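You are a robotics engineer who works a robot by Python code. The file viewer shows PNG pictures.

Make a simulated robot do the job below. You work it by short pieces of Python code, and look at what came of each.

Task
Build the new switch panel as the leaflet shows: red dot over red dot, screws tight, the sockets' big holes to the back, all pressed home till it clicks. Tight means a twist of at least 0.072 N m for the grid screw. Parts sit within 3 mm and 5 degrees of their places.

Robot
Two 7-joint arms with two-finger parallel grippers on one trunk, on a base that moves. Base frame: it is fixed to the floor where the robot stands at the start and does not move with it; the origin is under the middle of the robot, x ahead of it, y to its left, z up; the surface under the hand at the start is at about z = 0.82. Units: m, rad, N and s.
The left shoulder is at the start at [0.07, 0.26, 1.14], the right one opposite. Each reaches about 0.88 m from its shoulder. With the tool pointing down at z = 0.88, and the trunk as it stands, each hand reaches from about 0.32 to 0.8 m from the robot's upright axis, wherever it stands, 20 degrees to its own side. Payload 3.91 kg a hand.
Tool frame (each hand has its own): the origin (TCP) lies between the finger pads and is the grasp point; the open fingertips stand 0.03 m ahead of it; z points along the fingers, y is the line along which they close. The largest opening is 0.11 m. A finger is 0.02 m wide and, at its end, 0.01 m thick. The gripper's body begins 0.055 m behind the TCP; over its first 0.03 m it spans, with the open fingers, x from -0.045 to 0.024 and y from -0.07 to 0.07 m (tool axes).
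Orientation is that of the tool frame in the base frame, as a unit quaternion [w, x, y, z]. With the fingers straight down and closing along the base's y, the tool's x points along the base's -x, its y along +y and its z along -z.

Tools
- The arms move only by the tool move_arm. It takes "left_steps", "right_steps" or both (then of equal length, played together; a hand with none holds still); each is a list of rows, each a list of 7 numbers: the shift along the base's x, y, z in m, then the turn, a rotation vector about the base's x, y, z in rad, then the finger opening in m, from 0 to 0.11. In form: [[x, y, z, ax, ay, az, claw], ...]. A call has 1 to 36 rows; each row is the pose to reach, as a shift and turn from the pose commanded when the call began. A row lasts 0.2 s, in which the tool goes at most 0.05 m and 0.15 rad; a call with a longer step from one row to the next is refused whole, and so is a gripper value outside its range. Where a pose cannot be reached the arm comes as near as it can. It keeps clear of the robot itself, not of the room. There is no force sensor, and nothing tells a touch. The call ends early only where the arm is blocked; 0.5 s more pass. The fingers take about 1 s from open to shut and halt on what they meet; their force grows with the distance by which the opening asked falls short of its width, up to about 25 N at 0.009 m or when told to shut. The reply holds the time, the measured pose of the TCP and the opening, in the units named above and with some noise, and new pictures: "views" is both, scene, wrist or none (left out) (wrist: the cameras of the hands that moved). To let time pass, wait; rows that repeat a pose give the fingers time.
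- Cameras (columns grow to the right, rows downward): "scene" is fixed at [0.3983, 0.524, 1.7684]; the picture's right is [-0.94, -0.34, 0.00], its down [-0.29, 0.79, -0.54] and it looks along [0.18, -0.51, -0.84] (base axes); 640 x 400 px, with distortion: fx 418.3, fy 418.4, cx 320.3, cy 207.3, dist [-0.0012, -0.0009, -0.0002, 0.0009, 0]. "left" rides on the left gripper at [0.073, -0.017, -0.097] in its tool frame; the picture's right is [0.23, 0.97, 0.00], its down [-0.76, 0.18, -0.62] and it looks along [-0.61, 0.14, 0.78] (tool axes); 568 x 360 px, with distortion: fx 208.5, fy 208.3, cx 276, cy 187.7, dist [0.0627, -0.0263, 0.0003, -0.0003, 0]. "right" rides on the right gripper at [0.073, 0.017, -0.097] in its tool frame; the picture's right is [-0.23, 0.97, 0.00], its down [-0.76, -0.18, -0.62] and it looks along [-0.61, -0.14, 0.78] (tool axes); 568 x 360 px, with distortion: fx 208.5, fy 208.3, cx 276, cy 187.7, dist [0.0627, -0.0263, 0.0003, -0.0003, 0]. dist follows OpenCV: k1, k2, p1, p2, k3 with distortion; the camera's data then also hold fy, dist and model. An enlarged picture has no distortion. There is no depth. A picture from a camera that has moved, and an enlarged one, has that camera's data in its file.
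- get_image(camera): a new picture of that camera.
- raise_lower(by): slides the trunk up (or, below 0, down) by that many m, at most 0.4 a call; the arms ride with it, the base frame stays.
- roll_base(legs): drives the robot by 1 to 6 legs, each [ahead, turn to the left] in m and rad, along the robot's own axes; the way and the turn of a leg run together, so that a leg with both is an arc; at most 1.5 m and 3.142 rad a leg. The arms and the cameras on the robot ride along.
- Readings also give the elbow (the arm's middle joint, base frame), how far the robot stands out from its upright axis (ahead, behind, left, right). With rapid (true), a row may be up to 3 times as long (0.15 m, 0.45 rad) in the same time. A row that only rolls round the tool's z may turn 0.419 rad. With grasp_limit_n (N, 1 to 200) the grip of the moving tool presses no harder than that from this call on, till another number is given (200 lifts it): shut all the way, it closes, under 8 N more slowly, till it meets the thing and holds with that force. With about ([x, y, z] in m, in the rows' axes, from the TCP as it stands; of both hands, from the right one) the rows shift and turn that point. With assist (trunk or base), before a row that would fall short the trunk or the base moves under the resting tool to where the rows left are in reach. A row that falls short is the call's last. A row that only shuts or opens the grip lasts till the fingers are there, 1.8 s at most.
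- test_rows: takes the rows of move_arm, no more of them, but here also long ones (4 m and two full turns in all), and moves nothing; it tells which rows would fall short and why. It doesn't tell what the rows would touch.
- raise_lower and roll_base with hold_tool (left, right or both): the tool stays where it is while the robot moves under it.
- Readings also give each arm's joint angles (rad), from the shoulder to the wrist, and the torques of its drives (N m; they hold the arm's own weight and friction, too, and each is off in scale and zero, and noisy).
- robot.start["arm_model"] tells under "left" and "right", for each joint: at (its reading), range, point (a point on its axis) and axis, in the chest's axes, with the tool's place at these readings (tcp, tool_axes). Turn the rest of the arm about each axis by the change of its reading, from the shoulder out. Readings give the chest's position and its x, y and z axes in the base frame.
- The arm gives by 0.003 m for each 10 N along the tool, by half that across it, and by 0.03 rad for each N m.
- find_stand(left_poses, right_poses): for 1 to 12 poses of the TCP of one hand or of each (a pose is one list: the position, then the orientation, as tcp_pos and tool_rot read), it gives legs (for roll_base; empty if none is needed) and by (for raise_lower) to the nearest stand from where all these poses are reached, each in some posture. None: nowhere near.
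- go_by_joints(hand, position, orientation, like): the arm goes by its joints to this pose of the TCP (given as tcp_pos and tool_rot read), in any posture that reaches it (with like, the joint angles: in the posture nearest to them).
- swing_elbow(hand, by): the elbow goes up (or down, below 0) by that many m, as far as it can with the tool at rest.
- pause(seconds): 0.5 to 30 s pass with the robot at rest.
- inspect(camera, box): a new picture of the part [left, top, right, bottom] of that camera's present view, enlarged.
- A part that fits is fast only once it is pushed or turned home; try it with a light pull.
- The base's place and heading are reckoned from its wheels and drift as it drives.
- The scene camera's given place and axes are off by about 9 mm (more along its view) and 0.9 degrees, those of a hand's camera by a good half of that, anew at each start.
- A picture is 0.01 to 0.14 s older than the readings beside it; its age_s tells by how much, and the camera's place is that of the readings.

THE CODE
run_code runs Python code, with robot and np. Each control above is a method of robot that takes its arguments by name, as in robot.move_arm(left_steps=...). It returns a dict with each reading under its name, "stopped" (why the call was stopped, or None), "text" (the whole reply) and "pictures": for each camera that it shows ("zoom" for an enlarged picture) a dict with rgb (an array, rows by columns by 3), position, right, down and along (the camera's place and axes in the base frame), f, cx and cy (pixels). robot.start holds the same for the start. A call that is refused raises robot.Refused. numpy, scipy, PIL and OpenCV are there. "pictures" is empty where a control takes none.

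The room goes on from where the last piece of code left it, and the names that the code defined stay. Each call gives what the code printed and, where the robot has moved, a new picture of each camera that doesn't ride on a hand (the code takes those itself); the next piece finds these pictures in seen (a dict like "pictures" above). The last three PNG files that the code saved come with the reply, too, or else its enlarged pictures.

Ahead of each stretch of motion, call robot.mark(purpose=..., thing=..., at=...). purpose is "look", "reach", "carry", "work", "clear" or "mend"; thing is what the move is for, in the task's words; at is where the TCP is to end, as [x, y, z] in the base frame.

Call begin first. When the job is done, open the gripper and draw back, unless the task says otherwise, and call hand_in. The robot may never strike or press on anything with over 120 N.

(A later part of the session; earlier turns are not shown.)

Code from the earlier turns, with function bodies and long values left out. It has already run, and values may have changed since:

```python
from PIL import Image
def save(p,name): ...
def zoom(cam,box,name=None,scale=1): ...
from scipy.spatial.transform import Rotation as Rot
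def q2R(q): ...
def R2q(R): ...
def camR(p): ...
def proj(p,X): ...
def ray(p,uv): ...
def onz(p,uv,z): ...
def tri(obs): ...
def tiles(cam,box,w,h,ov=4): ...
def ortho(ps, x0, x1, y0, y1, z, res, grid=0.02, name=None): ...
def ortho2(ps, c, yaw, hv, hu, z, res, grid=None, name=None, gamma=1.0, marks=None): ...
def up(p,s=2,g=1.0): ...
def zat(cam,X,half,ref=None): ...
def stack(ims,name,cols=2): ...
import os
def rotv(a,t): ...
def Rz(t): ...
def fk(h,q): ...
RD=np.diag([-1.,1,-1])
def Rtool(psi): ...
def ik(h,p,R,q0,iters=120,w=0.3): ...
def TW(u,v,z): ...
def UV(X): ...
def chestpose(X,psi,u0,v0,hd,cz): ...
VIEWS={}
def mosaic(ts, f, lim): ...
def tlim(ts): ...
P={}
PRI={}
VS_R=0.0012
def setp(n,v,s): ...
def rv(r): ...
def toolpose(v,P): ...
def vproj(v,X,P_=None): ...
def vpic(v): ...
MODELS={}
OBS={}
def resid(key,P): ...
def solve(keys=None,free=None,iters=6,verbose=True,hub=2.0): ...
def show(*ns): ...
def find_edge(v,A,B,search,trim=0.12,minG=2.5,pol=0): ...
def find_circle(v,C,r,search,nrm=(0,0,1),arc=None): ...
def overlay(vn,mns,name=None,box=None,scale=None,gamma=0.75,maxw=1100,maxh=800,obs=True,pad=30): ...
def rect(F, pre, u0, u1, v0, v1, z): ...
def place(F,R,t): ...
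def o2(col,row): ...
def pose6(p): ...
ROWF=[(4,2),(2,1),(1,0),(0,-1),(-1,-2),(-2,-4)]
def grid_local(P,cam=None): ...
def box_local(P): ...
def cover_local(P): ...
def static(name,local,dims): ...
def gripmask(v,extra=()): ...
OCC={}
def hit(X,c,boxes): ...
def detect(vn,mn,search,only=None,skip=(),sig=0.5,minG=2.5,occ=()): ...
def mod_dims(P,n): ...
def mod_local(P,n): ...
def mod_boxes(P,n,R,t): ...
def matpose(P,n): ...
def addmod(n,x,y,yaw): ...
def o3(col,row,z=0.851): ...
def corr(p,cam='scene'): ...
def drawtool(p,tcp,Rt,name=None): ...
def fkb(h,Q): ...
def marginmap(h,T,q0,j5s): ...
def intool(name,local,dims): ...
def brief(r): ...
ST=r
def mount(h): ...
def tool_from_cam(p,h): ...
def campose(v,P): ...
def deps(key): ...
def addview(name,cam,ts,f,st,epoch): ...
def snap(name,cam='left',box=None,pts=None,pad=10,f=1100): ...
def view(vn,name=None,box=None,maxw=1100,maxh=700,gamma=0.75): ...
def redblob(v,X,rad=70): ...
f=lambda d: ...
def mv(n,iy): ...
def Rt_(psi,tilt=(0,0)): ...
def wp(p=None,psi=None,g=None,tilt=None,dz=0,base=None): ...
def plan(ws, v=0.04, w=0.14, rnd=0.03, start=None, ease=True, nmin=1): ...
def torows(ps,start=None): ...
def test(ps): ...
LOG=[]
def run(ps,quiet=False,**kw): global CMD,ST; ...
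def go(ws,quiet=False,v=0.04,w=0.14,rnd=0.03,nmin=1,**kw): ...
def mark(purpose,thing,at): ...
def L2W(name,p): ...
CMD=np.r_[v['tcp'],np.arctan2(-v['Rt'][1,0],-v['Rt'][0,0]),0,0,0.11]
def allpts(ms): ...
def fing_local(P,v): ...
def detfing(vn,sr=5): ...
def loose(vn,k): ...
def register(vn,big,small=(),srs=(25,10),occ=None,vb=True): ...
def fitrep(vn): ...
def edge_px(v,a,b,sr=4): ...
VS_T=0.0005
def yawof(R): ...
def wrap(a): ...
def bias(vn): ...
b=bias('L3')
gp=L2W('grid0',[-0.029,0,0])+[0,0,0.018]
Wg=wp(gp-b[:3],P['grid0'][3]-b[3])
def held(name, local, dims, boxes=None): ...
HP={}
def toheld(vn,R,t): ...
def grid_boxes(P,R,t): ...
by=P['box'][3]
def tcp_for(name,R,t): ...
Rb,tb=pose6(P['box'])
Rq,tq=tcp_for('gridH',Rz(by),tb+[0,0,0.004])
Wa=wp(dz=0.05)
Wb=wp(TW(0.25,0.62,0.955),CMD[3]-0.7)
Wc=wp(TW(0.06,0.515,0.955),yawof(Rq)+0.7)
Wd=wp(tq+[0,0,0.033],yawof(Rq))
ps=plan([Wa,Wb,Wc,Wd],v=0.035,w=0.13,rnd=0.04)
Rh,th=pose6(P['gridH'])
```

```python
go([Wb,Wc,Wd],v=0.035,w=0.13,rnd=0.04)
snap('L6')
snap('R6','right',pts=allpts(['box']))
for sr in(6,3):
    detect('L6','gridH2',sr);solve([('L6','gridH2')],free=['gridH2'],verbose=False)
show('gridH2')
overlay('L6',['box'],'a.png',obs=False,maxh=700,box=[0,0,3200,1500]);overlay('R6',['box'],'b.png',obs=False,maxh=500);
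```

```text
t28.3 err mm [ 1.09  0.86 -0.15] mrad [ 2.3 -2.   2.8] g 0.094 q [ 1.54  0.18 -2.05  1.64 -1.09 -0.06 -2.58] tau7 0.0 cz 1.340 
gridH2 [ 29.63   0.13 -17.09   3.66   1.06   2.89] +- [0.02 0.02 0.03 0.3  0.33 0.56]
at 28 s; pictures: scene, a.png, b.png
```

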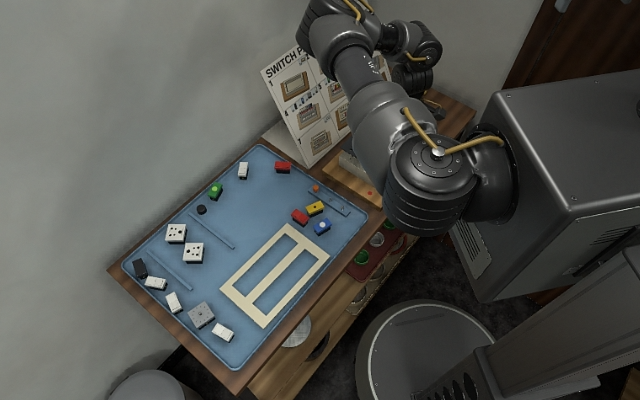

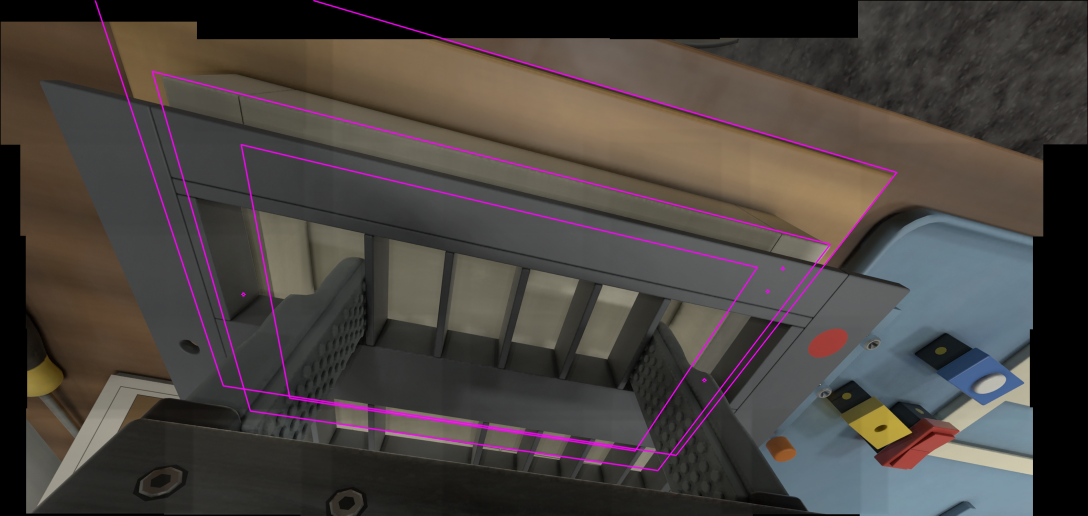

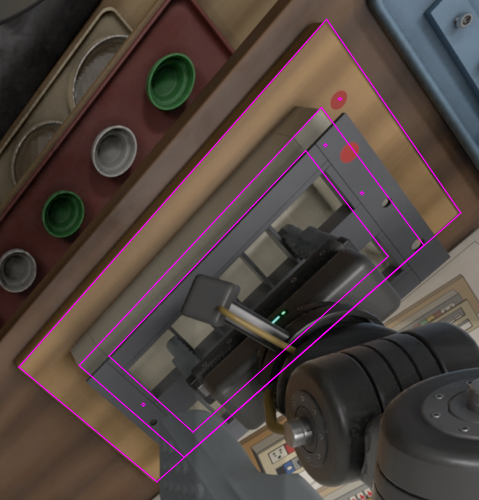

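```python
_bl=box_local
def box_local(P):
    F=_bl(P);hl,hw,il,iw,dep,hb=P['bd']
    rect(F,'z',-hl,hl,-hw,hw,-hb)
    for i,(a,b) in enumerate([(1,1),(1,-1),(-1,-1),(-1,1)]): F['e%d'%i]=[[a*hw,b*hl,0],[a*hw,b*hl,-hb]]
    return F
static('box',box_local,['bd','gd','wd'])
def box_boxes(P,R,t):
    hl,hw,il,iw,dep,hb=P['bd'];return [(R,t,[-hw,-hl,-hb],[hw,hl,0])]
OCC['box']=lambda P,v:box_boxes(P,*pose6(P['box']))
sm=['blue0','yel0','redN0']
loose('L6',10)
for sr in(12,5,3):
    detect('L6','box',sr,only=('of','ol','or','Wf','Wl','Wr','zf','e2','e3'),occ=['gridH2'],minG=1.0)
    if sr<10:
        for m in sm: detect('L6',m,sr,sig=0.8,occ=sm+['gridH2'])
    solve([k for k in OBS if k[0]=='L6'],free=['v_L6'],verbose=False)
    print(P['v_L6']*1000,list(OBS[('L6','box')]))
loose('L6',1)
solve(verbose=False);fitrep('L6');print(resid(('L6','box'),P).round(1))
show('c_left','box','bd','v_L6','gridH2')
def relpose(vn,hn,R,t):
    Rh,th=HP[hn](P,VIEWS[vn]);return R.T@(th-t)*1000,Rot.from_matrix(R.T@Rh).as_rotvec()*1000
print(relpose('L6','gridH2',*pose6(P['box'])))
overlay('L6',['box'],'a.png',maxh=500,box=[200,0,2800,1100]);
```

```text
[-0.094  -0.9686 -2.5513 13.4448  3.6214  2.6789] ['of', 'Wf', 'Wl', 'zf', 'e2', 'e3']
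[-0.3099 -0.844  -1.1473  7.2619  4.5854  0.6961] ['of', 'Wf', 'Wl', 'zf', 'e2', 'e3']
[-0.9357 -0.8816  1.4559 -1.9533  4.8183 -0.7884] ['of', 'Wf', 'Wl', 'zf', 'e3']
L6 gridH2:23,0.5 box:5,0.5 blue0:6,0.8 yel0:6,0.5 redN0:10,0.4
[-0.8 -0.   0.   0.9 -0.4  0.7  0.1  1.4 -0.2  0.3]
c_left [ 1.47 -0.6   8.33 -0.9  -2.35  3.6   0.44  0.36  0.2 ] +- [0.12 0.33 0.68 0.89 0.73 0.46 0.83 0.35 0.76]
box [ 476.04 -261.45  883.81 -341.76    0.55   -0.69] +- [0.31 0.28 0.71 0.85 1.1  1.16]
bd [117.96  72.92  96.2   58.4   40.    39.98] +- [0.08 0.07 0.07 0.07 4.   0.15]
v_L6 [-0.48 -0.59  0.33  0.1   2.03 -0.38] +- [0.34 0.31 0.33 0.9  0.86 0.62]
gridH2 [ 29.53   0.1  -16.94   3.79   1.24   3.16] +- [0.27 0.07 0.66 0.68 0.69 0.88]
(array([ 0.1067,  0.2324, 37.2823]), array([2.7168, 4.4502, 3.5284]))
at 28 s; pictures: a.png
```

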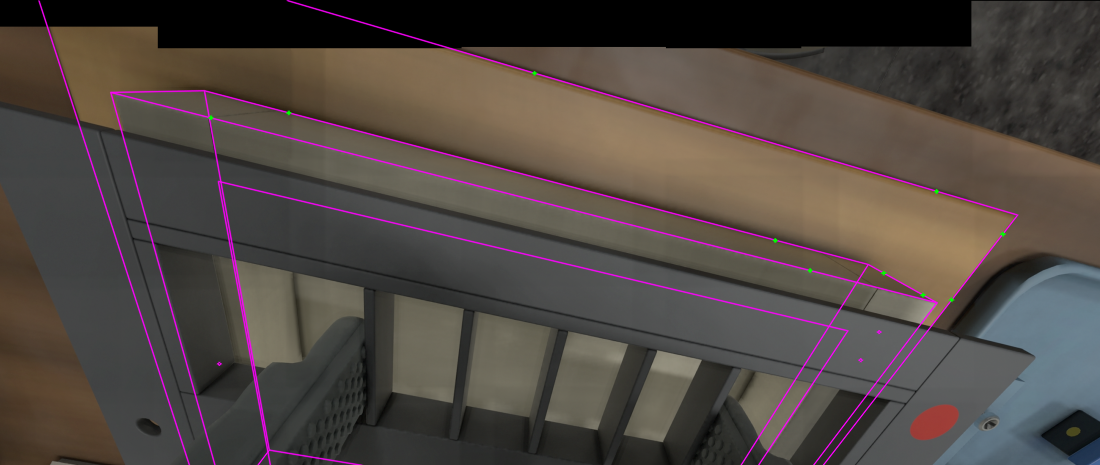

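```python
off6=P['v_L6'].copy()
def nowpose(off):
    l=LOG[-1];return rv(off[3:])@l['R'],l['t']+off[:3]
def heldnow(hn,off):
    R,t=nowpose(off);Rh,th=pose6(P[hn]);return R@RD@Rh,R@RD@th+t
def relnow(hn,off,R,t):
    Rh,th=heldnow(hn,off);return (R.T@(th-t)*1000).round(2),(Rot.from_matrix(R.T@Rh).as_rotvec()*1000).round(1)
Rb,tb=pose6(P['box'])
go([wp(dz=-0.0155,psi=CMD[3]-0.003)],v=0.008)
print(relnow('gridH2',off6,Rb,tb))
for l in LOG: print(l['time'],l['e'].round(2),((l['rd']-l['cmd'][:3])*1000).round(2),l['er'].round(1),l['tau'])
```

```text
t29.5 err mm [ 0.33  0.87 -1.15] mrad [ 2.1 -3.4  6.2] g 0.094 q [ 1.51  0.17 -2.06  1.61 -1.07 -0.08 -2.6 ] tau7 0.02 cz 1.340 
(array([-0.6 , -0.01, 20.83]), array([3. , 3.1, 4. ]))
15.2 [ 1.19 -1.6   1.01] [ 1.81 -0.65 -0.7 ] [ 0.7  4.2 -0.4] [12.06 -7.28  6.43 -1.93 -0.21  0.   -0.03]
18.2 [0.73 0.59 0.22] [0.25 1.54 0.79] [1.4 1.6 4.6] [11.31  0.36  6.13 -1.38 -0.2  -0.02 -0.04]
19.5 [ 0.44  1.05 -0.89] [-0.22  1.77 -0.47] [2.7 0.7 0.2] [11.7   2.91  5.6  -1.42 -0.08  0.    0.01]
20.2 [ 0.62  1.02 -1.09] [-0.02  1.67 -0.67] [2.5 0.8 0.3] [11.54  2.02  5.5  -1.73 -0.29  0.05  0.03]
22.1 [-2.21 -0.26  0.52] [-0.72  0.47  0.63] [3.2 2.1 1. ] [11.95  0.19  6.58 -1.28 -0.25  0.04  0.01]
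28.3 [ 1.09  0.86 -0.15] [-0.73  1.68 -1.38] [ 2.3 -2.   2.8] [18.49 -0.57  6.72 -1.3  -0.16  0.04  0.  ]
29.5 [ 0.33  0.87 -1.15] [-1.03  0.78 -1.08] [ 2.1 -3.4  6.2] [17.9  -0.54  6.56 -1.29 -0.09 -0.04  0.02]
at 30 s; pictures: scene
```

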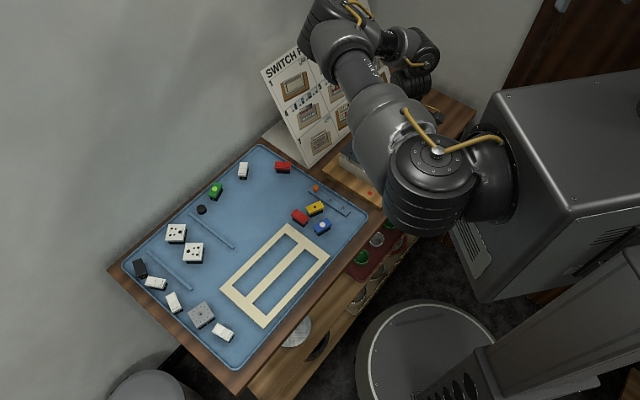

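```python
def loose(vn,k):
    v=VIEWS[vn];m=np.zeros(6)
    if 'rd' in v: m[:3]=(v['rd']-v['tcp'])/2
    PRI['v_'+vn]=(m,np.array([VS_T]*3+[VS_R]*3)*k)
for vn in VIEWS:
    if vn[0]!='S': loose(vn,1)
snap('L7');loose('L7',4)
for sr in(10,5,3):
    detect('L7','gridH2',3)
    detect('L7','box',sr,only=('of','ol','or','Wf','Wl','Wr','zf','e2','e3'),occ=['gridH2'],minG=0.7)
    if sr<10:
        for m in sm: detect('L7',m,sr,sig=0.8,occ=sm+['gridH2'])
    solve([k for k in OBS if k[0]=='L7'],free=['v_L7'],verbose=False)
    print(P['v_L7']*1000,list(OBS[('L7','box')]))
loose('L7',1)
solve(verbose=False);fitrep('L7');print(resid(('L7','box'),P).round(1))
show('c_left','box','v_L6','v_L7','gridH2')
print(relpose('L6','gridH2',*pose6(P['box'])));print(relpose('L7','gridH2',*pose6(P['box'])))
overlay('L7',['box'],'a.png',maxh=500,box=[0,0,2900,1100],gamma=0.55);
```

```text
[ 0.0606 -0.8547 -1.4612  0.5346  0.0105 -0.113 ] ['of', 'Wf', 'zf', 'e2', 'e3']
[-0.03   -1.0429 -1.3504  2.665  -1.3544 -0.0995] ['of', 'Wf', 'zf', 'e2', 'e3']
[ 0.0351 -0.9868 -1.3887  3.4153 -0.795  -0.3513] ['of', 'Wf', 'zf', 'e2', 'e3']
L7 gridH2:23,0.5 box:5,1.5 blue0:4,1.5 yel0:5,1.2 redN0:6,2.5
[ 1.2  2.5 -0.2  0.4 -5.1 -2.7 -0.9  0.7  1.1 -0.3]
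c_left [ 1.44 -0.68  8.86 -0.2  -2.25  3.7  -0.5   0.32 -0.72] +- [0.12 0.33 0.65 0.84 0.71 0.46 0.78 0.34 0.72]
box [ 475.71 -261.07  883.6  -341.86    0.72    0.53] +- [0.28 0.25 0.69 0.79 1.03 1.05]
v_L6 [-0.94 -0.06  0.15  0.26  1.96 -0.49] +- [0.29 0.29 0.29 0.86 0.79 0.56]
v_L7 [-0.48 -0.22 -0.75  0.5  -0.96 -0.64] +- [0.29 0.29 0.29 0.91 0.85 0.58]
gridH2 [ 29.73   0.14 -17.28   3.81   1.44   3.02] +- [0.25 0.07 0.65 0.64 0.62 0.77]
(array([ 0.0834,  0.3605, 36.9785]), array([3.3359, 3.0917, 3.5403]))
(array([-0.0668,  0.1391, 19.7012]), array([ 4.8097, -0.9591,  3.8335]))
at 30 s; pictures: a.png
```

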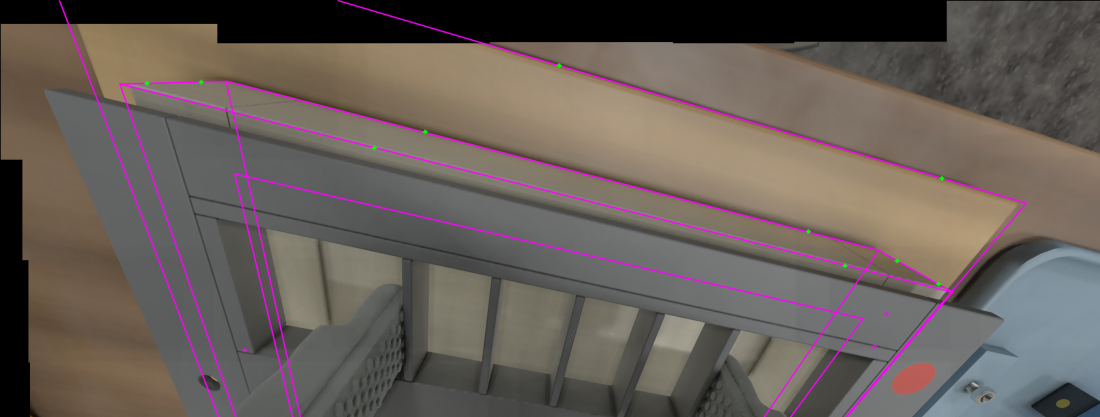

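```python
ims=[]
for vn in('L6','L7'):
    v=VIEWS[vn]
    for y in(-0.118,0.118):
        c=vproj(v,L2W('box',[-0.073,y,0]));ims.append(overlay(vn,['box'],box=[c[0]-220,c[1]-130,c[0]+220,c[1]+130],scale=1.3,gamma=0.5,obs=False))
stack(ims,'a.png',2)
print(P['wd'],P['bd'])
```

```text
[-0.1594  0.1595 -0.0999  0.1    -0.0498  0.14  ] [0.118  0.0729 0.0962 0.0584 0.04   0.0401]
at 30 s; pictures: a.png
```

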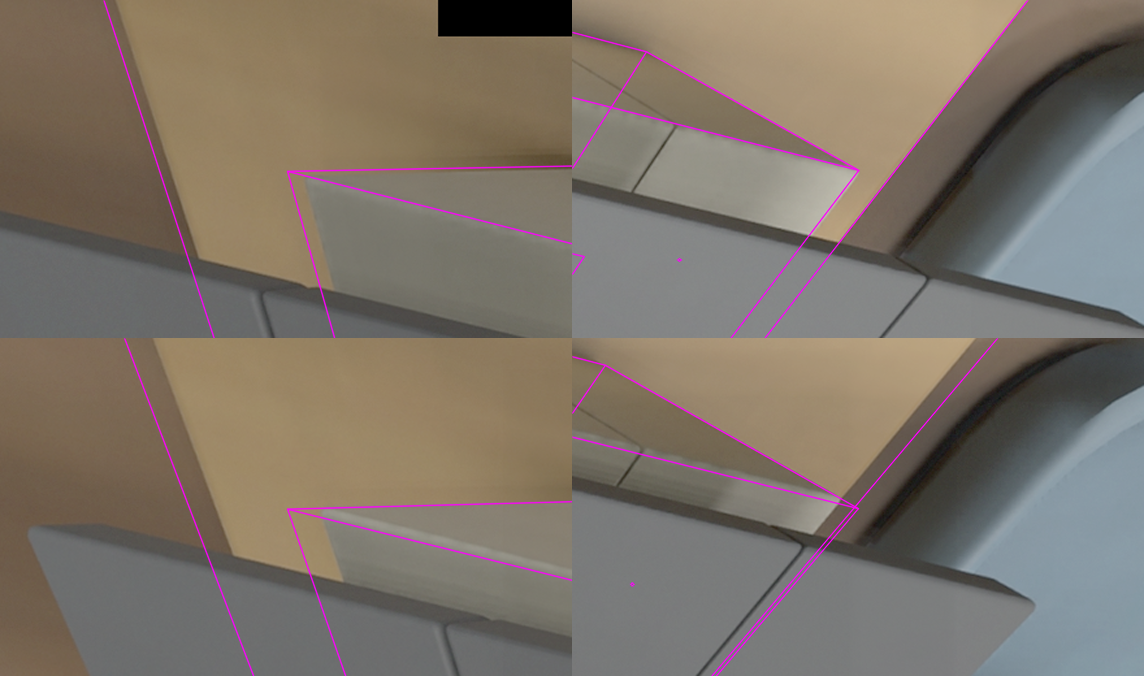

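```python
for vn in('L6','L7'):
    for m in sm: OBS.pop((vn,m),None)
    OBS.pop((vn,'box'),None)
solve(verbose=False)
for vn in('L6','L7'):
    loose(vn,6)
    for sr,only in((28,('Wf','Wl','Wr')),(12,('Wf','Wl','Wr','ol','or','e3')),(4,('of','ol','or','Wf','Wl','Wr','e2','e3'))):
        detect(vn,'box',sr,only=only,occ=['gridH2'],minG=0.7)
        if sr<10:
            for m in sm: detect(vn,m,sr,sig=0.8,occ=sm+['gridH2'])
        solve([k for k in OBS if k[0]==vn],free=['v_'+vn],verbose=False,hub=max(2,sr),iters=10)
        print(vn,(P['v_'+vn]*1000).round(2),list(OBS[(vn,'box')]),resid((vn,'box'),P).round(1))
    loose(vn,1)
solve(verbose=False);fitrep('L6');fitrep('L7')
show('c_left','box','v_L6','v_L7','gridH2','wd')
print(relpose('L6','gridH2',*pose6(P['box'])));print(relpose('L7','gridH2',*pose6(P['box'])))
ims=[]
for vn in('L6','L7'):
    v=VIEWS[vn]
    for y in(-0.118,0.118):
        c=vproj(v,L2W('box',[-0.073,y,0]));ims.append(overlay(vn,['box'],box=[c[0]-220,c[1]-130,c[0]+220,c[1]+130],scale=1.0,gamma=0.5))
stack(ims,'a.png',2)
```

```text
L6 [-1.07 -0.48  1.08 -0.95  0.43  0.65] ['Wf', 'Wr', 'Wl'] [ 0.  -0.  -0.1  0.1 -0.   0.1]
L6 [-1.13 -1.07  0.96  1.88  1.05  0.57] ['Wf', 'Wr', 'Wl', 'e3'] [ 0.   0.1  0.  -0.  -0.2  0.2  0.1 -0. ]
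L6 [-0.88 -0.41  1.02 -1.3   2.11 -0.83] ['of', 'Wf', 'Wr', 'Wl', 'e2', 'e3'] [-2.2  1.1 -0.1  3.2  0.1  0.2 -0.4  0.3 -0.1 -0.  -1.2 -1.4]
L7 [-0.44 -1.06  0.78 -0.84  0.86  0.4 ] ['Wf', 'Wr'] [ 0.  -0.  -0.1  0.1]
L7 [-0.12 -0.75  1.23  0.31  3.05  0.34] ['Wf', 'Wr', 'e3'] [-0.  -0.   0.1 -0.1  0.2 -0.2]
L7 [ 0.08 -0.35  1.52 -0.79  3.44 -0.73] ['of', 'Wf', 'Wr', 'e2', 'e3'] [-2.5  0.   0.8  3.3  0.2  0.2 -0.3 -0.2 -1.7 -2. ]
L6 gridH2:23,0.5 box:6,0.5 blue0:6,1.3 yel0:6,1.7 redN0:8,1.1
L7 gridH2:23,0.5 box:5,0.4 blue0:8,0.6 yel0:8,1.1 redN0:11,0.8
c_left [ 1.46 -0.59  8.54 -0.64 -2.4   3.73  0.38  0.25  0.08] +- [0.12 0.33 0.65 0.84 0.7  0.46 0.77 0.34 0.72]
box [ 475.73 -260.93  882.97 -341.61    1.4    -1.53] +- [0.28 0.25 0.69 0.79 1.   1.03]
v_L6 [-1.13 -0.28  0.16 -0.14  0.54 -0.3 ] +- [0.28 0.28 0.25 0.8  0.81 0.56]
v_L7 [-0.18 -0.18  0.72  0.29  1.47 -0.21] +- [0.29 0.28 0.25 0.76 0.75 0.56]
gridH2 [ 29.64   0.12 -17.11   3.71   1.29   3.3 ] +- [0.25 0.07 0.65 0.64 0.62 0.76]
wd [-159.44  159.48 -100.01  100.    -49.89  139.96] +- [ 0.18  0.1   0.07 10.    0.12  0.12]
(array([-0.0038, -0.008 , 37.8398]), array([1.9513, 3.6119, 3.3816]))
(array([ 0.1302,  0.1573, 21.9149]), array([2.3178, 3.2641, 3.9034]))
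at 30 s; pictures: a.png
```

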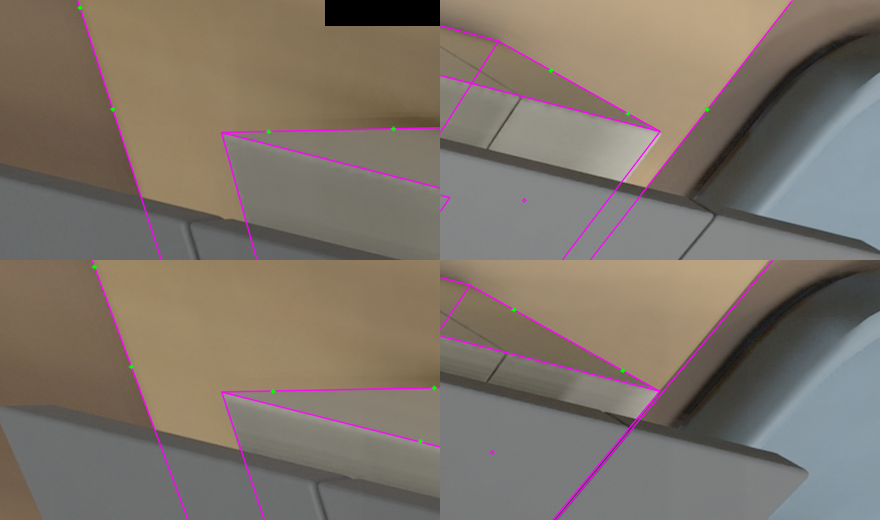

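```python
go([wp(dz=-0.004,psi=CMD[3]-0.004),wp(dz=-0.0205,psi=CMD[3]-0.004)],v=0.005,rnd=0.002)
def regbox(vn,hn,extra=(),sr0=20):
    loose(vn,3)
    for sr,only in((sr0,('Wf','Wl','Wr')),(10,('Wf','Wl','Wr','e3')),(4,('Wf','Wl','Wr','e2','e3'))):
        detect(vn,'box',sr,only=only,occ=[hn],minG=0.7)
        if sr<10:
            for m in extra: detect(vn,m,sr,sig=0.8,occ=list(extra)+[hn])
        solve([k for k in OBS if k[0]==vn],free=['v_'+vn],verbose=False,hub=max(2,sr),iters=10)
    loose(vn,1);solve([k for k in OBS if k[0]==vn],free=['v_'+vn],verbose=False)
snap('L8')
setp('gridH3',P['gridH2'],[0.005,0.005,0.005,0.03,0.05,0.1]);held('gridH3',grid_local,['gd'],grid_boxes)
for sr in(8,3):
    detect('L8','gridH3',sr);solve([('L8','gridH3')],free=['gridH3'],verbose=False)
regbox('L8','gridH3',sm);fitrep('L8');show('gridH3','v_L8');print(relpose('L8','gridH3',*pose6(P['box'])))
overlay('L8',['box','gridH3'],'a.png',maxh=500,box=[0,0,2900,1400],gamma=0.55);
```

```text
t31.0 err mm [ 0.31 -0.42  4.12] mrad [-1.5 -2.5  5.5] g 0.0942 q [ 1.48  0.16 -2.08  1.57 -1.05 -0.09 -2.63] tau7 -0.13 cz 1.339 
L8 gridH3:23,0.5 box:3,0.6 blue0:8,1.0 yel0:8,0.9 redN0:9,0.7
gridH3 [ 29.64   0.12 -17.07   3.73   1.38   3.68] +- [0.02 0.02 0.03 0.29 0.29 0.56]
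v_L8 [-0.47  0.6  -0.66 -0.24  0.65  0.41] +- [0.06 0.17 0.25 0.82 0.72 0.28]
(array([ 0.0224, -0.6523,  5.371 ]), array([-1.4158,  2.2946, -0.2087]))
at 31 s; pictures: scene, a.png
```

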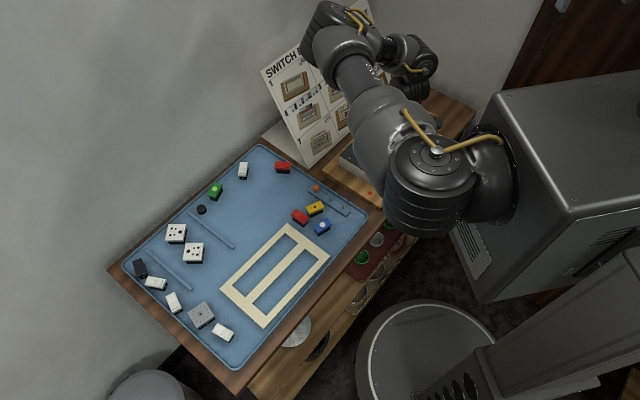

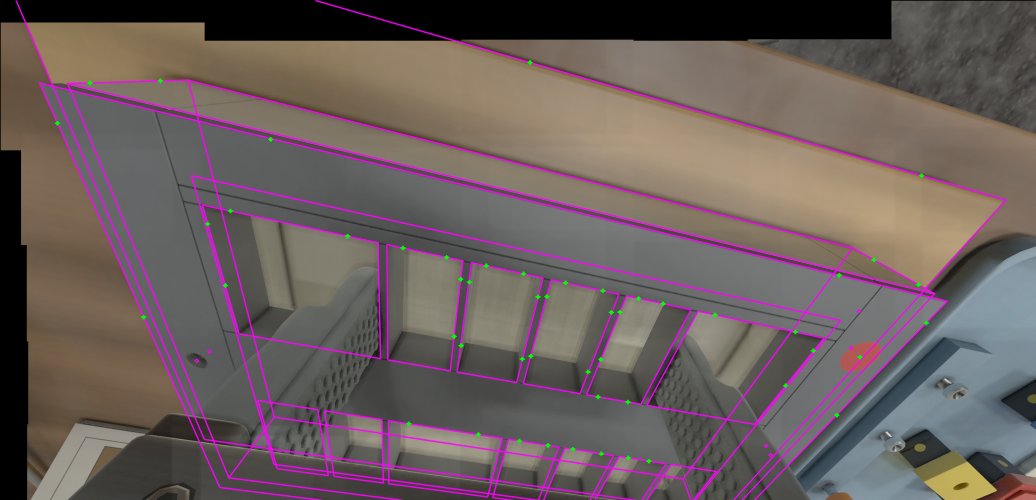

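```python
snap('R8','right',pts=allpts(['box']))
v=VIEWS['R8'];ims=[]
for y in(-0.118,0.118):
    c=vproj(v,L2W('box',[-0.073,y,0]));ims.append(overlay('R8',[],box=[c[0]-50,c[1]-40,c[0]+50,c[1]+40],scale=5,gamma=0.5))
# flange thickness from earlier views
def gl2(P):
    F={};rect(F,'k',-0.118,0.118,-0.073,0.073,-P['gfl'][0]);rect(F,'o',-0.118,0.118,-0.073,0.073,0);return F
setp('gfl',[0.005],0.002);MODELS['gfl']=(['gfl','grid0'],lambda P,v:place(gl2(P),*pose6(P['grid0'])))
for vn,X in(('L0',[0.073,-0.118,0]),('L1',[0.073,0.118,0])):
    c=vproj(VIEWS[vn],L2W('grid0',X));ims.append(overlay(vn,['gfl'],box=[c[0]-50,c[1]-40,c[0]+50,c[1]+40],scale=5,gamma=0.5))
stack(ims,'a.png',2)
```

```text
at 31 s; pictures: a.png
```

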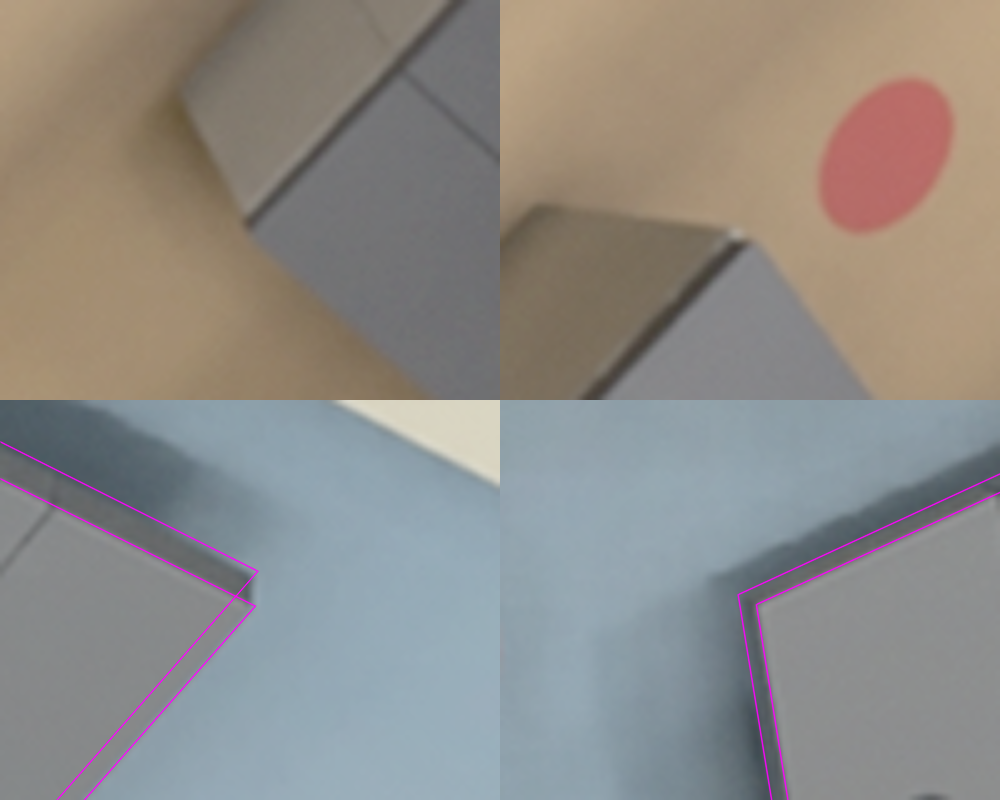

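```python
mark('work','grid',CMD[:3]+[0,0,0.004])
W0=CMD.copy()
run([wp(dz=-0.0015,base=W0),wp(dz=-0.003,base=W0),wp(dz=-0.003,base=W0),wp(dz=0.0005,base=W0),wp(dz=0.0035,base=W0)])
snap('L9')
for sr in(8,3):
    detect('L9','gridH3',sr);OBS.pop(('L8','gridH3'),None);solve([('L9','gridH3')],free=['gridH3'],verbose=False)
regbox('L9','gridH3',sm);fitrep('L9');show('gridH3','v_L9');print(relpose('L9','gridH3',*pose6(P['box'])))
ims=[]
for vn in('L8','L9'):
    v=VIEWS[vn]
    for y in(-0.118,0.118):
        c=vproj(v,L2W('box',[-0.073,y,0]));ims.append(overlay(vn,[],box=[c[0]-110,c[1]-65,c[0]+110,c[1]+65],scale=2.0,gamma=0.5))
stack(ims,'a.png',2)
```

```text
t32.2 err mm [-0.67  0.35  0.17] mrad [ 2.  -5.   4.7] g 0.0941 q [ 1.48  0.16 -2.08  1.57 -1.05 -0.09 -2.62] tau7 -0.15 cz 1.340 
L9 gridH3:23,0.4 box:3,0.4 blue0:8,1.5 yel0:7,0.9 redN0:9,1.0
gridH3 [ 29.64   0.14 -16.76   3.87   0.37   4.47] +- [0.02 0.02 0.03 0.28 0.29 0.56]
v_L9 [ 0.33 -0.15 -0.5   0.16  1.18  0.58] +- [0.06 0.17 0.26 0.84 0.75 0.28]
(array([-0.1374, -0.6228,  5.4111]), array([ 1.8496,  2.6152, -0.7107]))
at 32 s; pictures: scene, a.png
```

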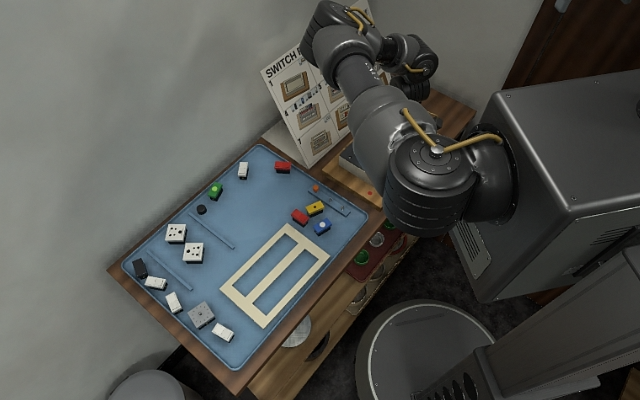

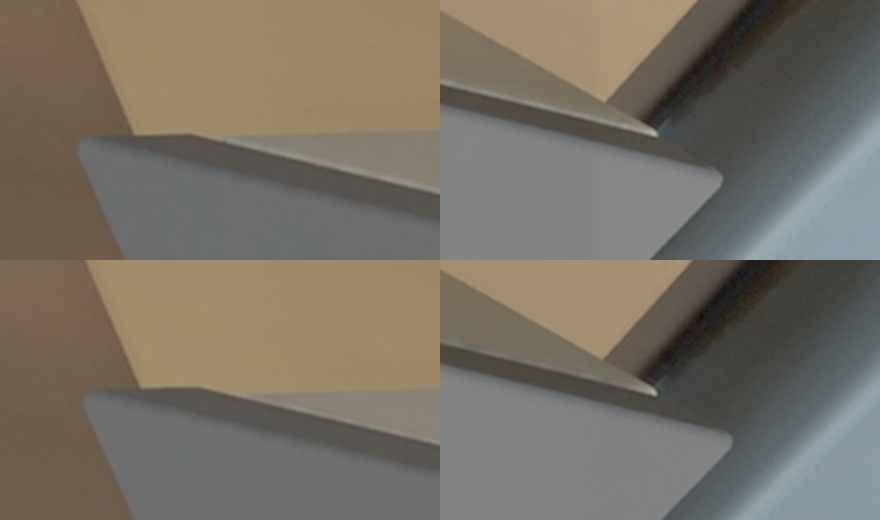

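```python
def gl2(P):
    F={};rect(F,'k',-0.118,0.118,-0.073,0.073,-P['gfl'][0]);rect(F,'o',-0.118,0.118,-0.073,0.073,0);return F
setp('gfl',[0.004],0.002)
MODELS['gfl2']=(['gfl','gridH2'],lambda P,v:place(gl2(P),*HP['gridH2'](P,v)))
MODELS['gfl3']=(['gfl','gridH3'],lambda P,v:place(gl2(P),*HP['gridH3'](P,v)))
ims=[]
for vn,m in(('L6','gfl2'),('L9','gfl3')):
    v=VIEWS[vn];Rg,tg_=HP['gridH'+m[-1]](P,v)
    for y in(-0.118,0.118):
        c=vproj(v,Rg@[-0.073,y,-0.004]+tg_);ims.append(overlay(vn,[m]+(['box'] if vn=='L9' else []),box=[c[0]-70,c[1]-40,c[0]+70,c[1]+40],scale=4.0,gamma=0.45,obs=False))
stack(ims,'a.png',2)
```

```text
at 32 s; pictures: a.png
```

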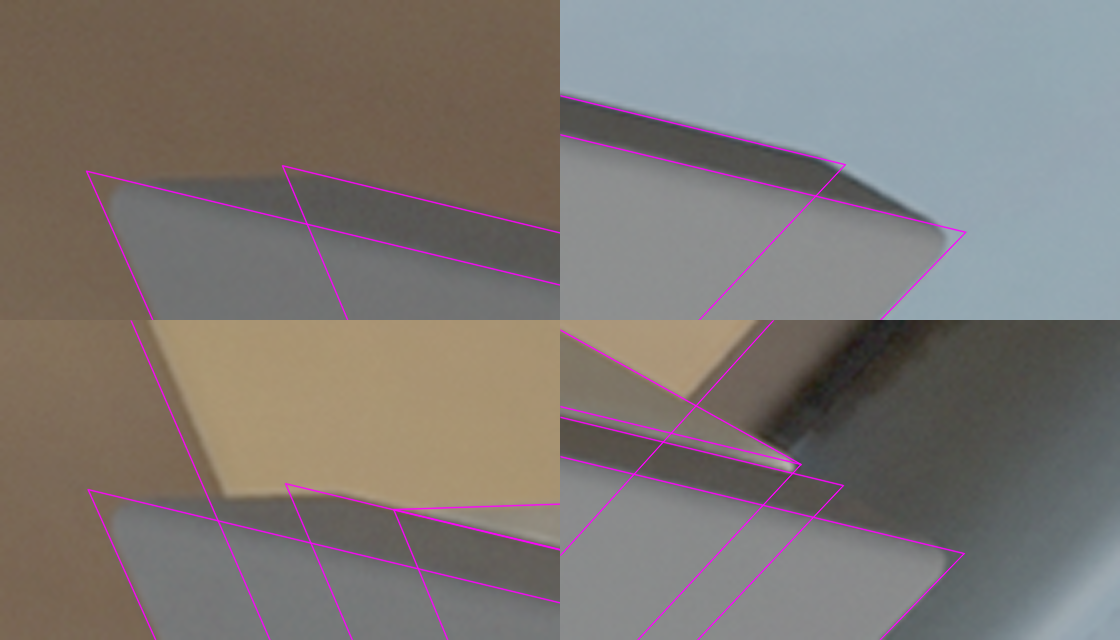

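```python
W9=CMD.copy()
run([wp(dz=0.0015,base=W9),wp(dz=0.003,base=W9)])
print(LOG[-2]['tau'],LOG[-1]['tau'])
def meas_grid(vn):
    snap(vn)
    for k in [k for k in OBS if k[1]=='gridH3']: del OBS[k]
    for sr in(8,3):
        detect(vn,'gridH3',sr);solve([(vn,'gridH3')],free=['gridH3'],verbose=False)
    regbox(vn,'gridH3',sm,sr0=25);fitrep(vn);show('gridH3','v_'+vn);print(relpose(vn,'gridH3',*pose6(P['box'])))
meas_grid('L10')
ims=[]
for vn in('L9','L10'):
    v=VIEWS[vn]
    for y in(-0.118,0.118):
        c=vproj(v,L2W('box',[-0.073,y,0]));ims.append(overlay(vn,[],box=[c[0]-110,c[1]-65,c[0]+110,c[1]+65],scale=2.0,gamma=0.5))
stack(ims,'a.png',2)
```

```text
t33.1 err mm [-1.76  0.85  1.05] mrad [ 4.3 -0.9  4.4] g 0.0941 q [ 1.48  0.16 -2.07  1.58 -1.06 -0.08 -2.62] tau7 -0.19 cz 1.340 
[18.05 -1.09  7.17 -1.74  0.21  0.01 -0.15] [19.37 -0.95  7.07 -2.02  0.2  -0.35 -0.19]
L10 gridH3:23,0.4 box:3,0.4 blue0:8,0.9 yel0:8,1.1 redN0:9,1.0
gridH3 [ 29.65   0.13 -16.77   3.83   0.24   4.33] +- [0.02 0.02 0.03 0.29 0.29 0.56]
v_L10 [ 1.11 -0.51 -1.02  0.3   0.14  0.37] +- [0.06 0.17 0.25 0.82 0.71 0.28]
(array([-0.5341, -0.5783,  8.6535]), array([ 3.0442,  6.139 , -1.2843]))
at 33 s; pictures: scene, a.png
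```

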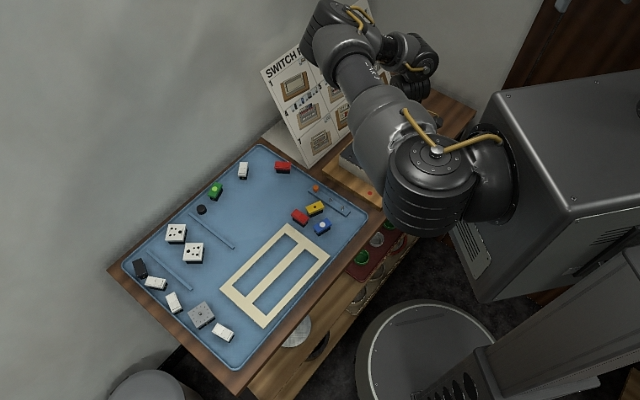

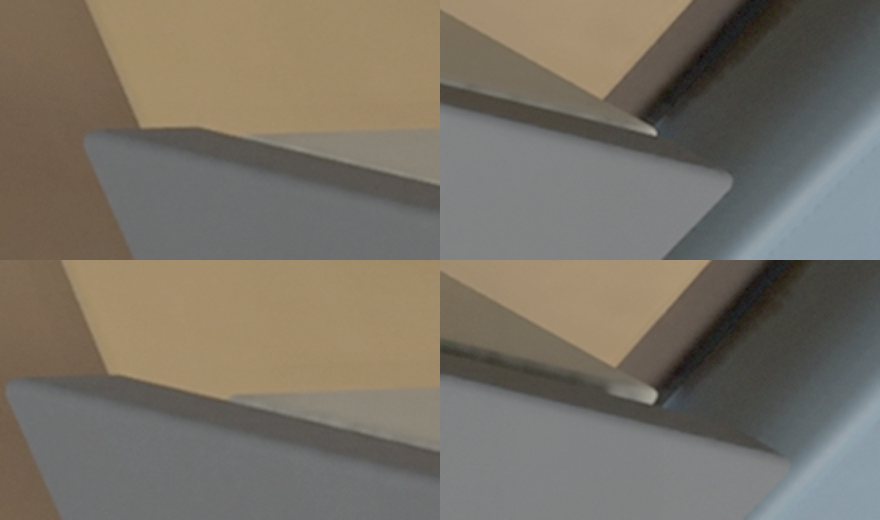

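```python
def wrench(l,l0,Rf=None):
    x,R,pts,axs=fk('left',l['q']);Rc=np.array(ST['chest axes']).T
    J=np.vstack([np.cross(axs,x-pts).T,axs.T]);d=l['tau']-l0['tau'];sg=np.array([0.5,0.4,0.2,0.2,0.08,0.08,0.03])
    A=J.T/sg[:,None];w=-np.linalg.solve(A.T@A+np.diag([1/30**2]*3+[1/0.5**2]*3),A.T@(d/sg))
    Rf=Rz(P['box'][3]) if Rf is None else Rf
    return (Rf.T@Rc@w[:3]).round(1),(Rf.T@Rc@w[3:]).round(2)
for l in LOG[-5:]: print(l['time'],l['tau'],wrench(l,LOG[6]))
# seams and underside block of the grid, opening of the box
def gl3(P):
    F={};rect(F,'s',-0.096,0.096,-0.0577,0.0577,0);return F
v=VIEWS['L3'];R,t=pose6(P['grid0'])
a=ortho2(vpic('L3'),R@[-0.056,0.094,0]+t,P['grid0'][3],0.008,0.008,t[2],0.00004,0.002,'t1.png',gamma=0.5);a=np.array(Image.open('t1.png'))
R,t=pose6(P['box'])
ortho2(vpic('L0'),R@[-0.056,0.094,0]+t,P['box'][3],0.008,0.008,t[2],0.00004,0.002,'t1.png',gamma=0.9);b=np.array(Image.open('t1.png'))
ortho2(vpic('L0'),R@[0.045,0.107,0]+t,P['box'][3],0.012,0.012,t[2],0.00006,0.004,'t1.png',gamma=1.2);c=np.array(Image.open('t1.png'))
os.remove('t1.png');stack([a,b,c],'a.png',3)
```

```text
28.3 [18.49 -0.57  6.72 -1.3  -0.16  0.04  0.  ] (array([-0.2,  0. , -1.2]), array([-0.1 , -0.06,  0.02]))
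29.5 [17.9  -0.54  6.56 -1.29 -0.09 -0.04  0.02] (array([0., 0., 0.]), array([0., 0., 0.]))
31.0 [14.56 -1.67  5.93 -1.18  0.56  0.21 -0.13] (array([1. , 2.7, 7.6]), array([-0.24, -0.24,  0.15]))
32.2 [18.05 -1.09  7.17 -1.74  0.21  0.01 -0.15] (array([-0.9,  2.9,  0.5]), array([-0.42, -0.28,  0.17]))
33.1 [19.37 -0.95  7.07 -2.02  0.2  -0.35 -0.19] (array([-1.7,  2.9, -0.2]), array([-0.24, -0.12,  0.21]))
at 33 s; pictures: a.png
```

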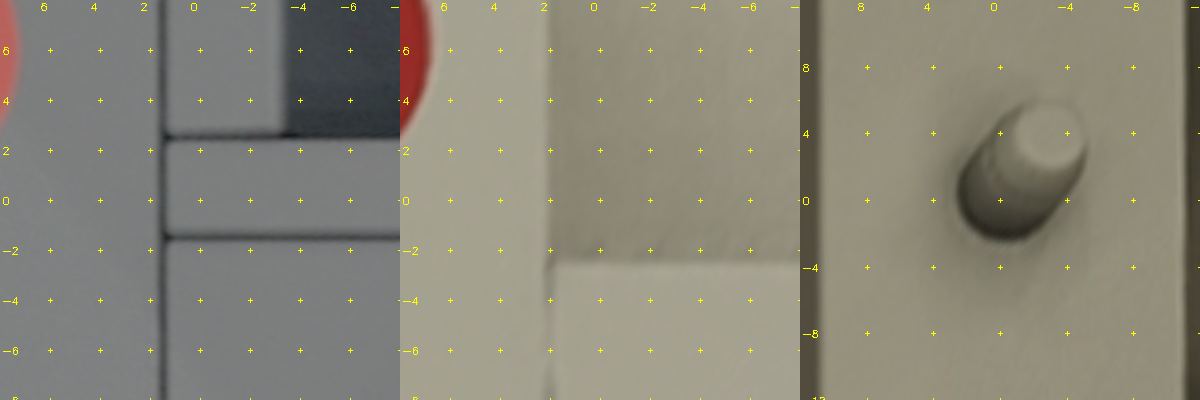

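```python
Rb,tb=pose6(P['box'])
Wc_=wp(CMD[:3]+Rb@[0.0003,0.0009,0],CMD[3]+0.002)
run([Wc_,wp(dz=-0.003,base=Wc_),wp(dz=-0.006,base=Wc_),wp(dz=-0.009,base=Wc_),wp(dz=-0.012,base=Wc_),wp(dz=-0.014,base=Wc_)])
print(LOG[-1]['tau'],wrench(LOG[-1],LOG[6]))
meas_grid('L11')
ims=[]
for vn in('L11',):
    v=VIEWS[vn]
    for y in(-0.118,0.118):
        c=vproj(v,L2W('box',[-0.073,y,0]));ims.append(overlay(vn,[],box=[c[0]-110,c[1]-65,c[0]+110,c[1]+65],scale=2.0,gamma=0.5))
stack(ims,'a.png',2)
```

```text
t34.5 err mm [ 0.12 -0.16 10.61] mrad [-2.  -3.7  1.6] g 0.0941 q [ 1.48  0.16 -2.08  1.56 -1.05 -0.09 -2.64] tau7 -0.1 cz 1.340 
[ 8.24 -2.45  2.98 -1.16  0.53  0.28 -0.1 ] (array([ 2.3,  4.1, 21.8]), array([-0.66,  0.04,  0.12]))
L11 gridH3:23,0.5 box:3,0.2 blue0:7,0.9 yel0:8,0.8 redN0:10,0.8
gridH3 [ 29.64   0.13 -16.64   3.68   0.47   4.01] +- [0.02 0.02 0.03 0.28 0.29 0.56]
v_L11 [-0.76 -0.21 -0.07  0.42  0.48 -0.85] +- [0.06 0.17 0.25 0.81 0.7  0.28]
(array([ 0.0708, -0.4957,  5.4225]), array([-1.7027,  1.4646, -3.387 ]))
at 35 s; pictures: scene, a.png
```

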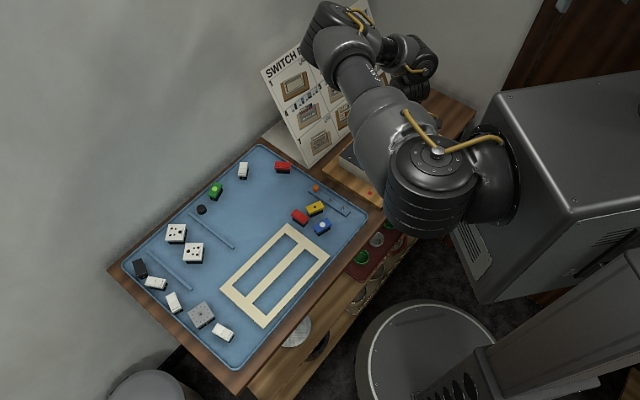

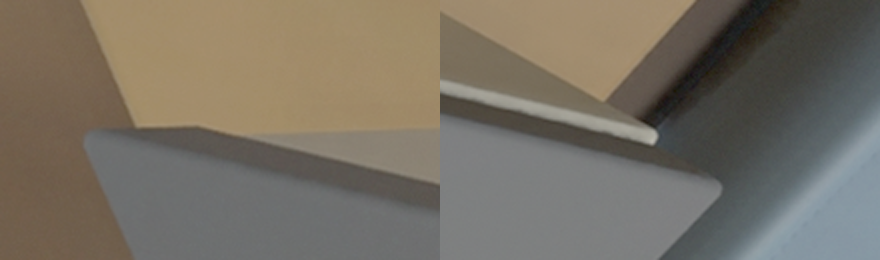

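```python
def gl4(P):
    F={};d=P['gdep'][0];hl,hw,pt,rib,xi,xo=P['gd'][:6]
    for i,(l,r) in enumerate(ROWF): rect(F,'q%d'%i,r*pt+rib/2,l*pt-rib/2,-xo,-xi,-d)
    return F
setp('gdep',[0.018],0.003)
MODELS['gdepH']=(['gdep','gridH2'],lambda P,v:place(gl4(P),*HP['gridH2'](P,v)))
MODELS['gdep0']=(['gdep','grid0'],lambda P,v:place(gl4(P),*pose6(P['grid0'])))
for vn,m in(('L5','gdepH'),('L3','gdep0')):
    for sr in(8,3):
        detect(vn,m,sr,only=['q%db'%i for i in range(1,5)]+['q0l','q5r']);solve([(vn,m)],free=['gdep'],verbose=False)
    print(vn,P['gdep'],resid((vn,m),P).round(1));del OBS[(vn,m)]
print(P['grid0'][2]-P['zm'],P['cover0'][2]-P['zm'])
a=overlay('L5',['gdepH'],maxw=600,gamma=0.5);b=overlay('L3',['gdep0'],maxw=600,gamma=0.5)
v=VIEWS['L11'];Rg,tg_=HP['gridH3'](P,v);c=vproj(v,Rg@[0,-0.107,0]+tg_);c1=overlay('L11',[],box=[c[0]-75,c[1]-50,c[0]+75,c[1]+50],scale=4,gamma=0.5)
snap('R11','right',pts=allpts(['box']));v=VIEWS['R11'];c=vproj(v,Rg@[0.02,0.107,0]+tg_);c2=overlay('R11',[],box=[c[0]-90,c[1]-60,c[0]+90,c[1]+60],scale=3.3,gamma=0.5)
stack([a,b,c1,c2],'a.png',2)
```

```text
L5 [0.0186] [ 0.2  0.1 -0.4 -0.2  0.3 -0.   0.5  0.4  0.1  0.4 -0.4 -0.1]
L3 [0.0187] [-0.7 -0.7 -1.  -0.7]
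[0.0184] [0.0066]
at 35 s; pictures: a.png
```

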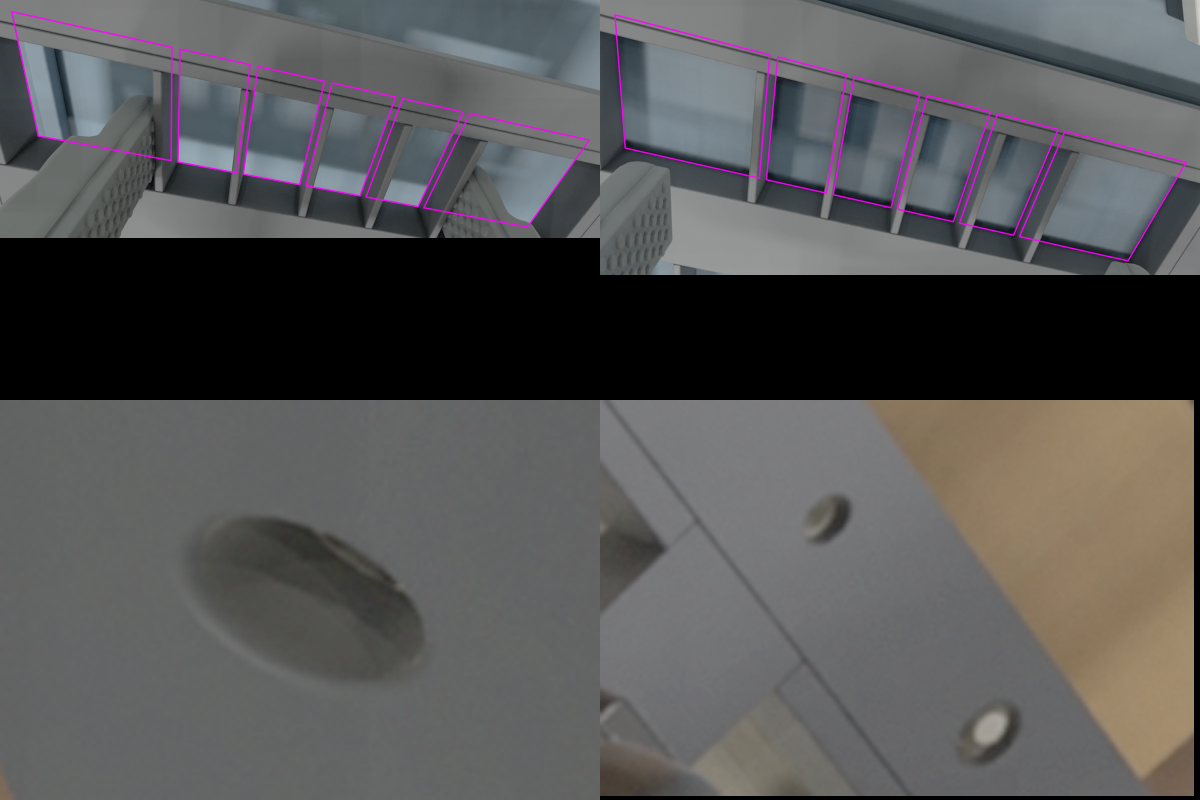

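```python
W11=CMD.copy()
run([wp(dz=-0.003,base=W11),wp(dz=-0.006,base=W11),wp(dz=-0.008,base=W11)])
print(LOG[-1]['tau'],wrench(LOG[-1],LOG[6]))
meas_grid('L12')
ims=[]
for vn in('L12',):
    v=VIEWS[vn]
    for y in(-0.118,0.118):
        c=vproj(v,L2W('box',[-0.073,y,0]));ims.append(overlay(vn,[],box=[c[0]-110,c[1]-65,c[0]+110,c[1]+65],scale=2.0,gamma=0.5))
stack(ims,'a.png',2)
```

```text
t35.4 err mm [-0.04 -1.07 14.67] mrad [-1.  -7.3  1.7] g 0.0942 q [ 1.47  0.16 -2.08  1.56 -1.04 -0.1  -2.64] tau7 -0.1 cz 1.340 
[ 6.93 -2.73  2.12 -1.34  0.72 -0.11 -0.1 ] (array([ 2.6,  4.8, 26.6]), array([-0.49,  0.38,  0.12]))
L12 gridH3:9,1.9 box:3,0.3 blue0:5,1.1 yel0:5,1.5 redN0:7,3.1
gridH3 [ 28.89   0.15 -13.39   2.57  -2.55  11.02] +- [0.04 0.02 0.14 0.43 1.11 2.34]
v_L12 [-0.77  1.    0.74 -0.87  0.1   1.03] +- [0.07 0.17 0.29 0.91 0.84 0.3 ]
(array([-0.8998, -0.1773,  5.6463]), array([-3.7212,  4.6173, -2.5741]))
at 35 s; pictures: scene, a.png
```

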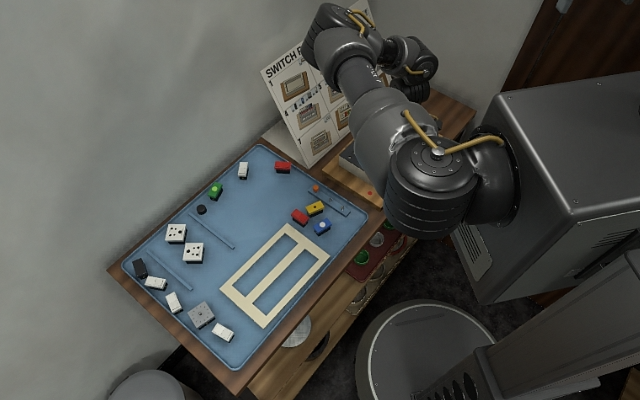

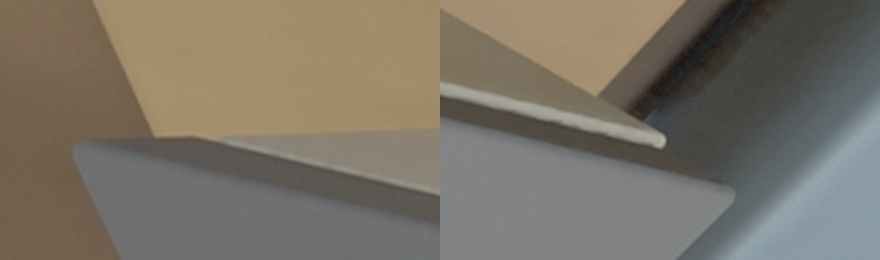

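```python
for k in [k for k in OBS if k[0]=='L12']: del OBS[k]
P['gridH3'][:]=[0.02964,0.00013,-0.0127,0.0037,0.0005,0.004];PRI['gridH3'][0][:]=P['gridH3'];P['v_L12'][:]=0
for sr,only in((25,('o','g')),(10,None),(4,None),(3,None)):
    detect('L12','gridH3',sr,only=only);solve([('L12','gridH3')],free=['gridH3'],verbose=False,hub=max(2,sr/2))
regbox('L12','gridH3',sm,sr0=25);fitrep('L12');show('gridH3','v_L12');print(relpose('L12','gridH3',*pose6(P['box'])))
overlay('L12',['box','gridH3'],'a.png',maxh=500,box=[0,0,2900,1400],gamma=0.55);
```

```text
L12 gridH3:19,2.3 box:3,0.3 blue0:6,1.2 yel0:5,1.5 redN0:7,2.8
gridH3 [ 30.11  -1.95 -13.59  10.75  18.98  10.96] +- [0.02 0.03 0.04 0.34 0.41 0.77]
v_L12 [-0.79  0.99  0.62 -0.75 -0.3   1.05] +- [0.07 0.17 0.29 0.91 0.8  0.3 ]
(array([ 0.2993, -2.2985,  5.3529]), array([18.0705,  4.0634,  5.693 ]))
at 35 s; pictures: a.png
```

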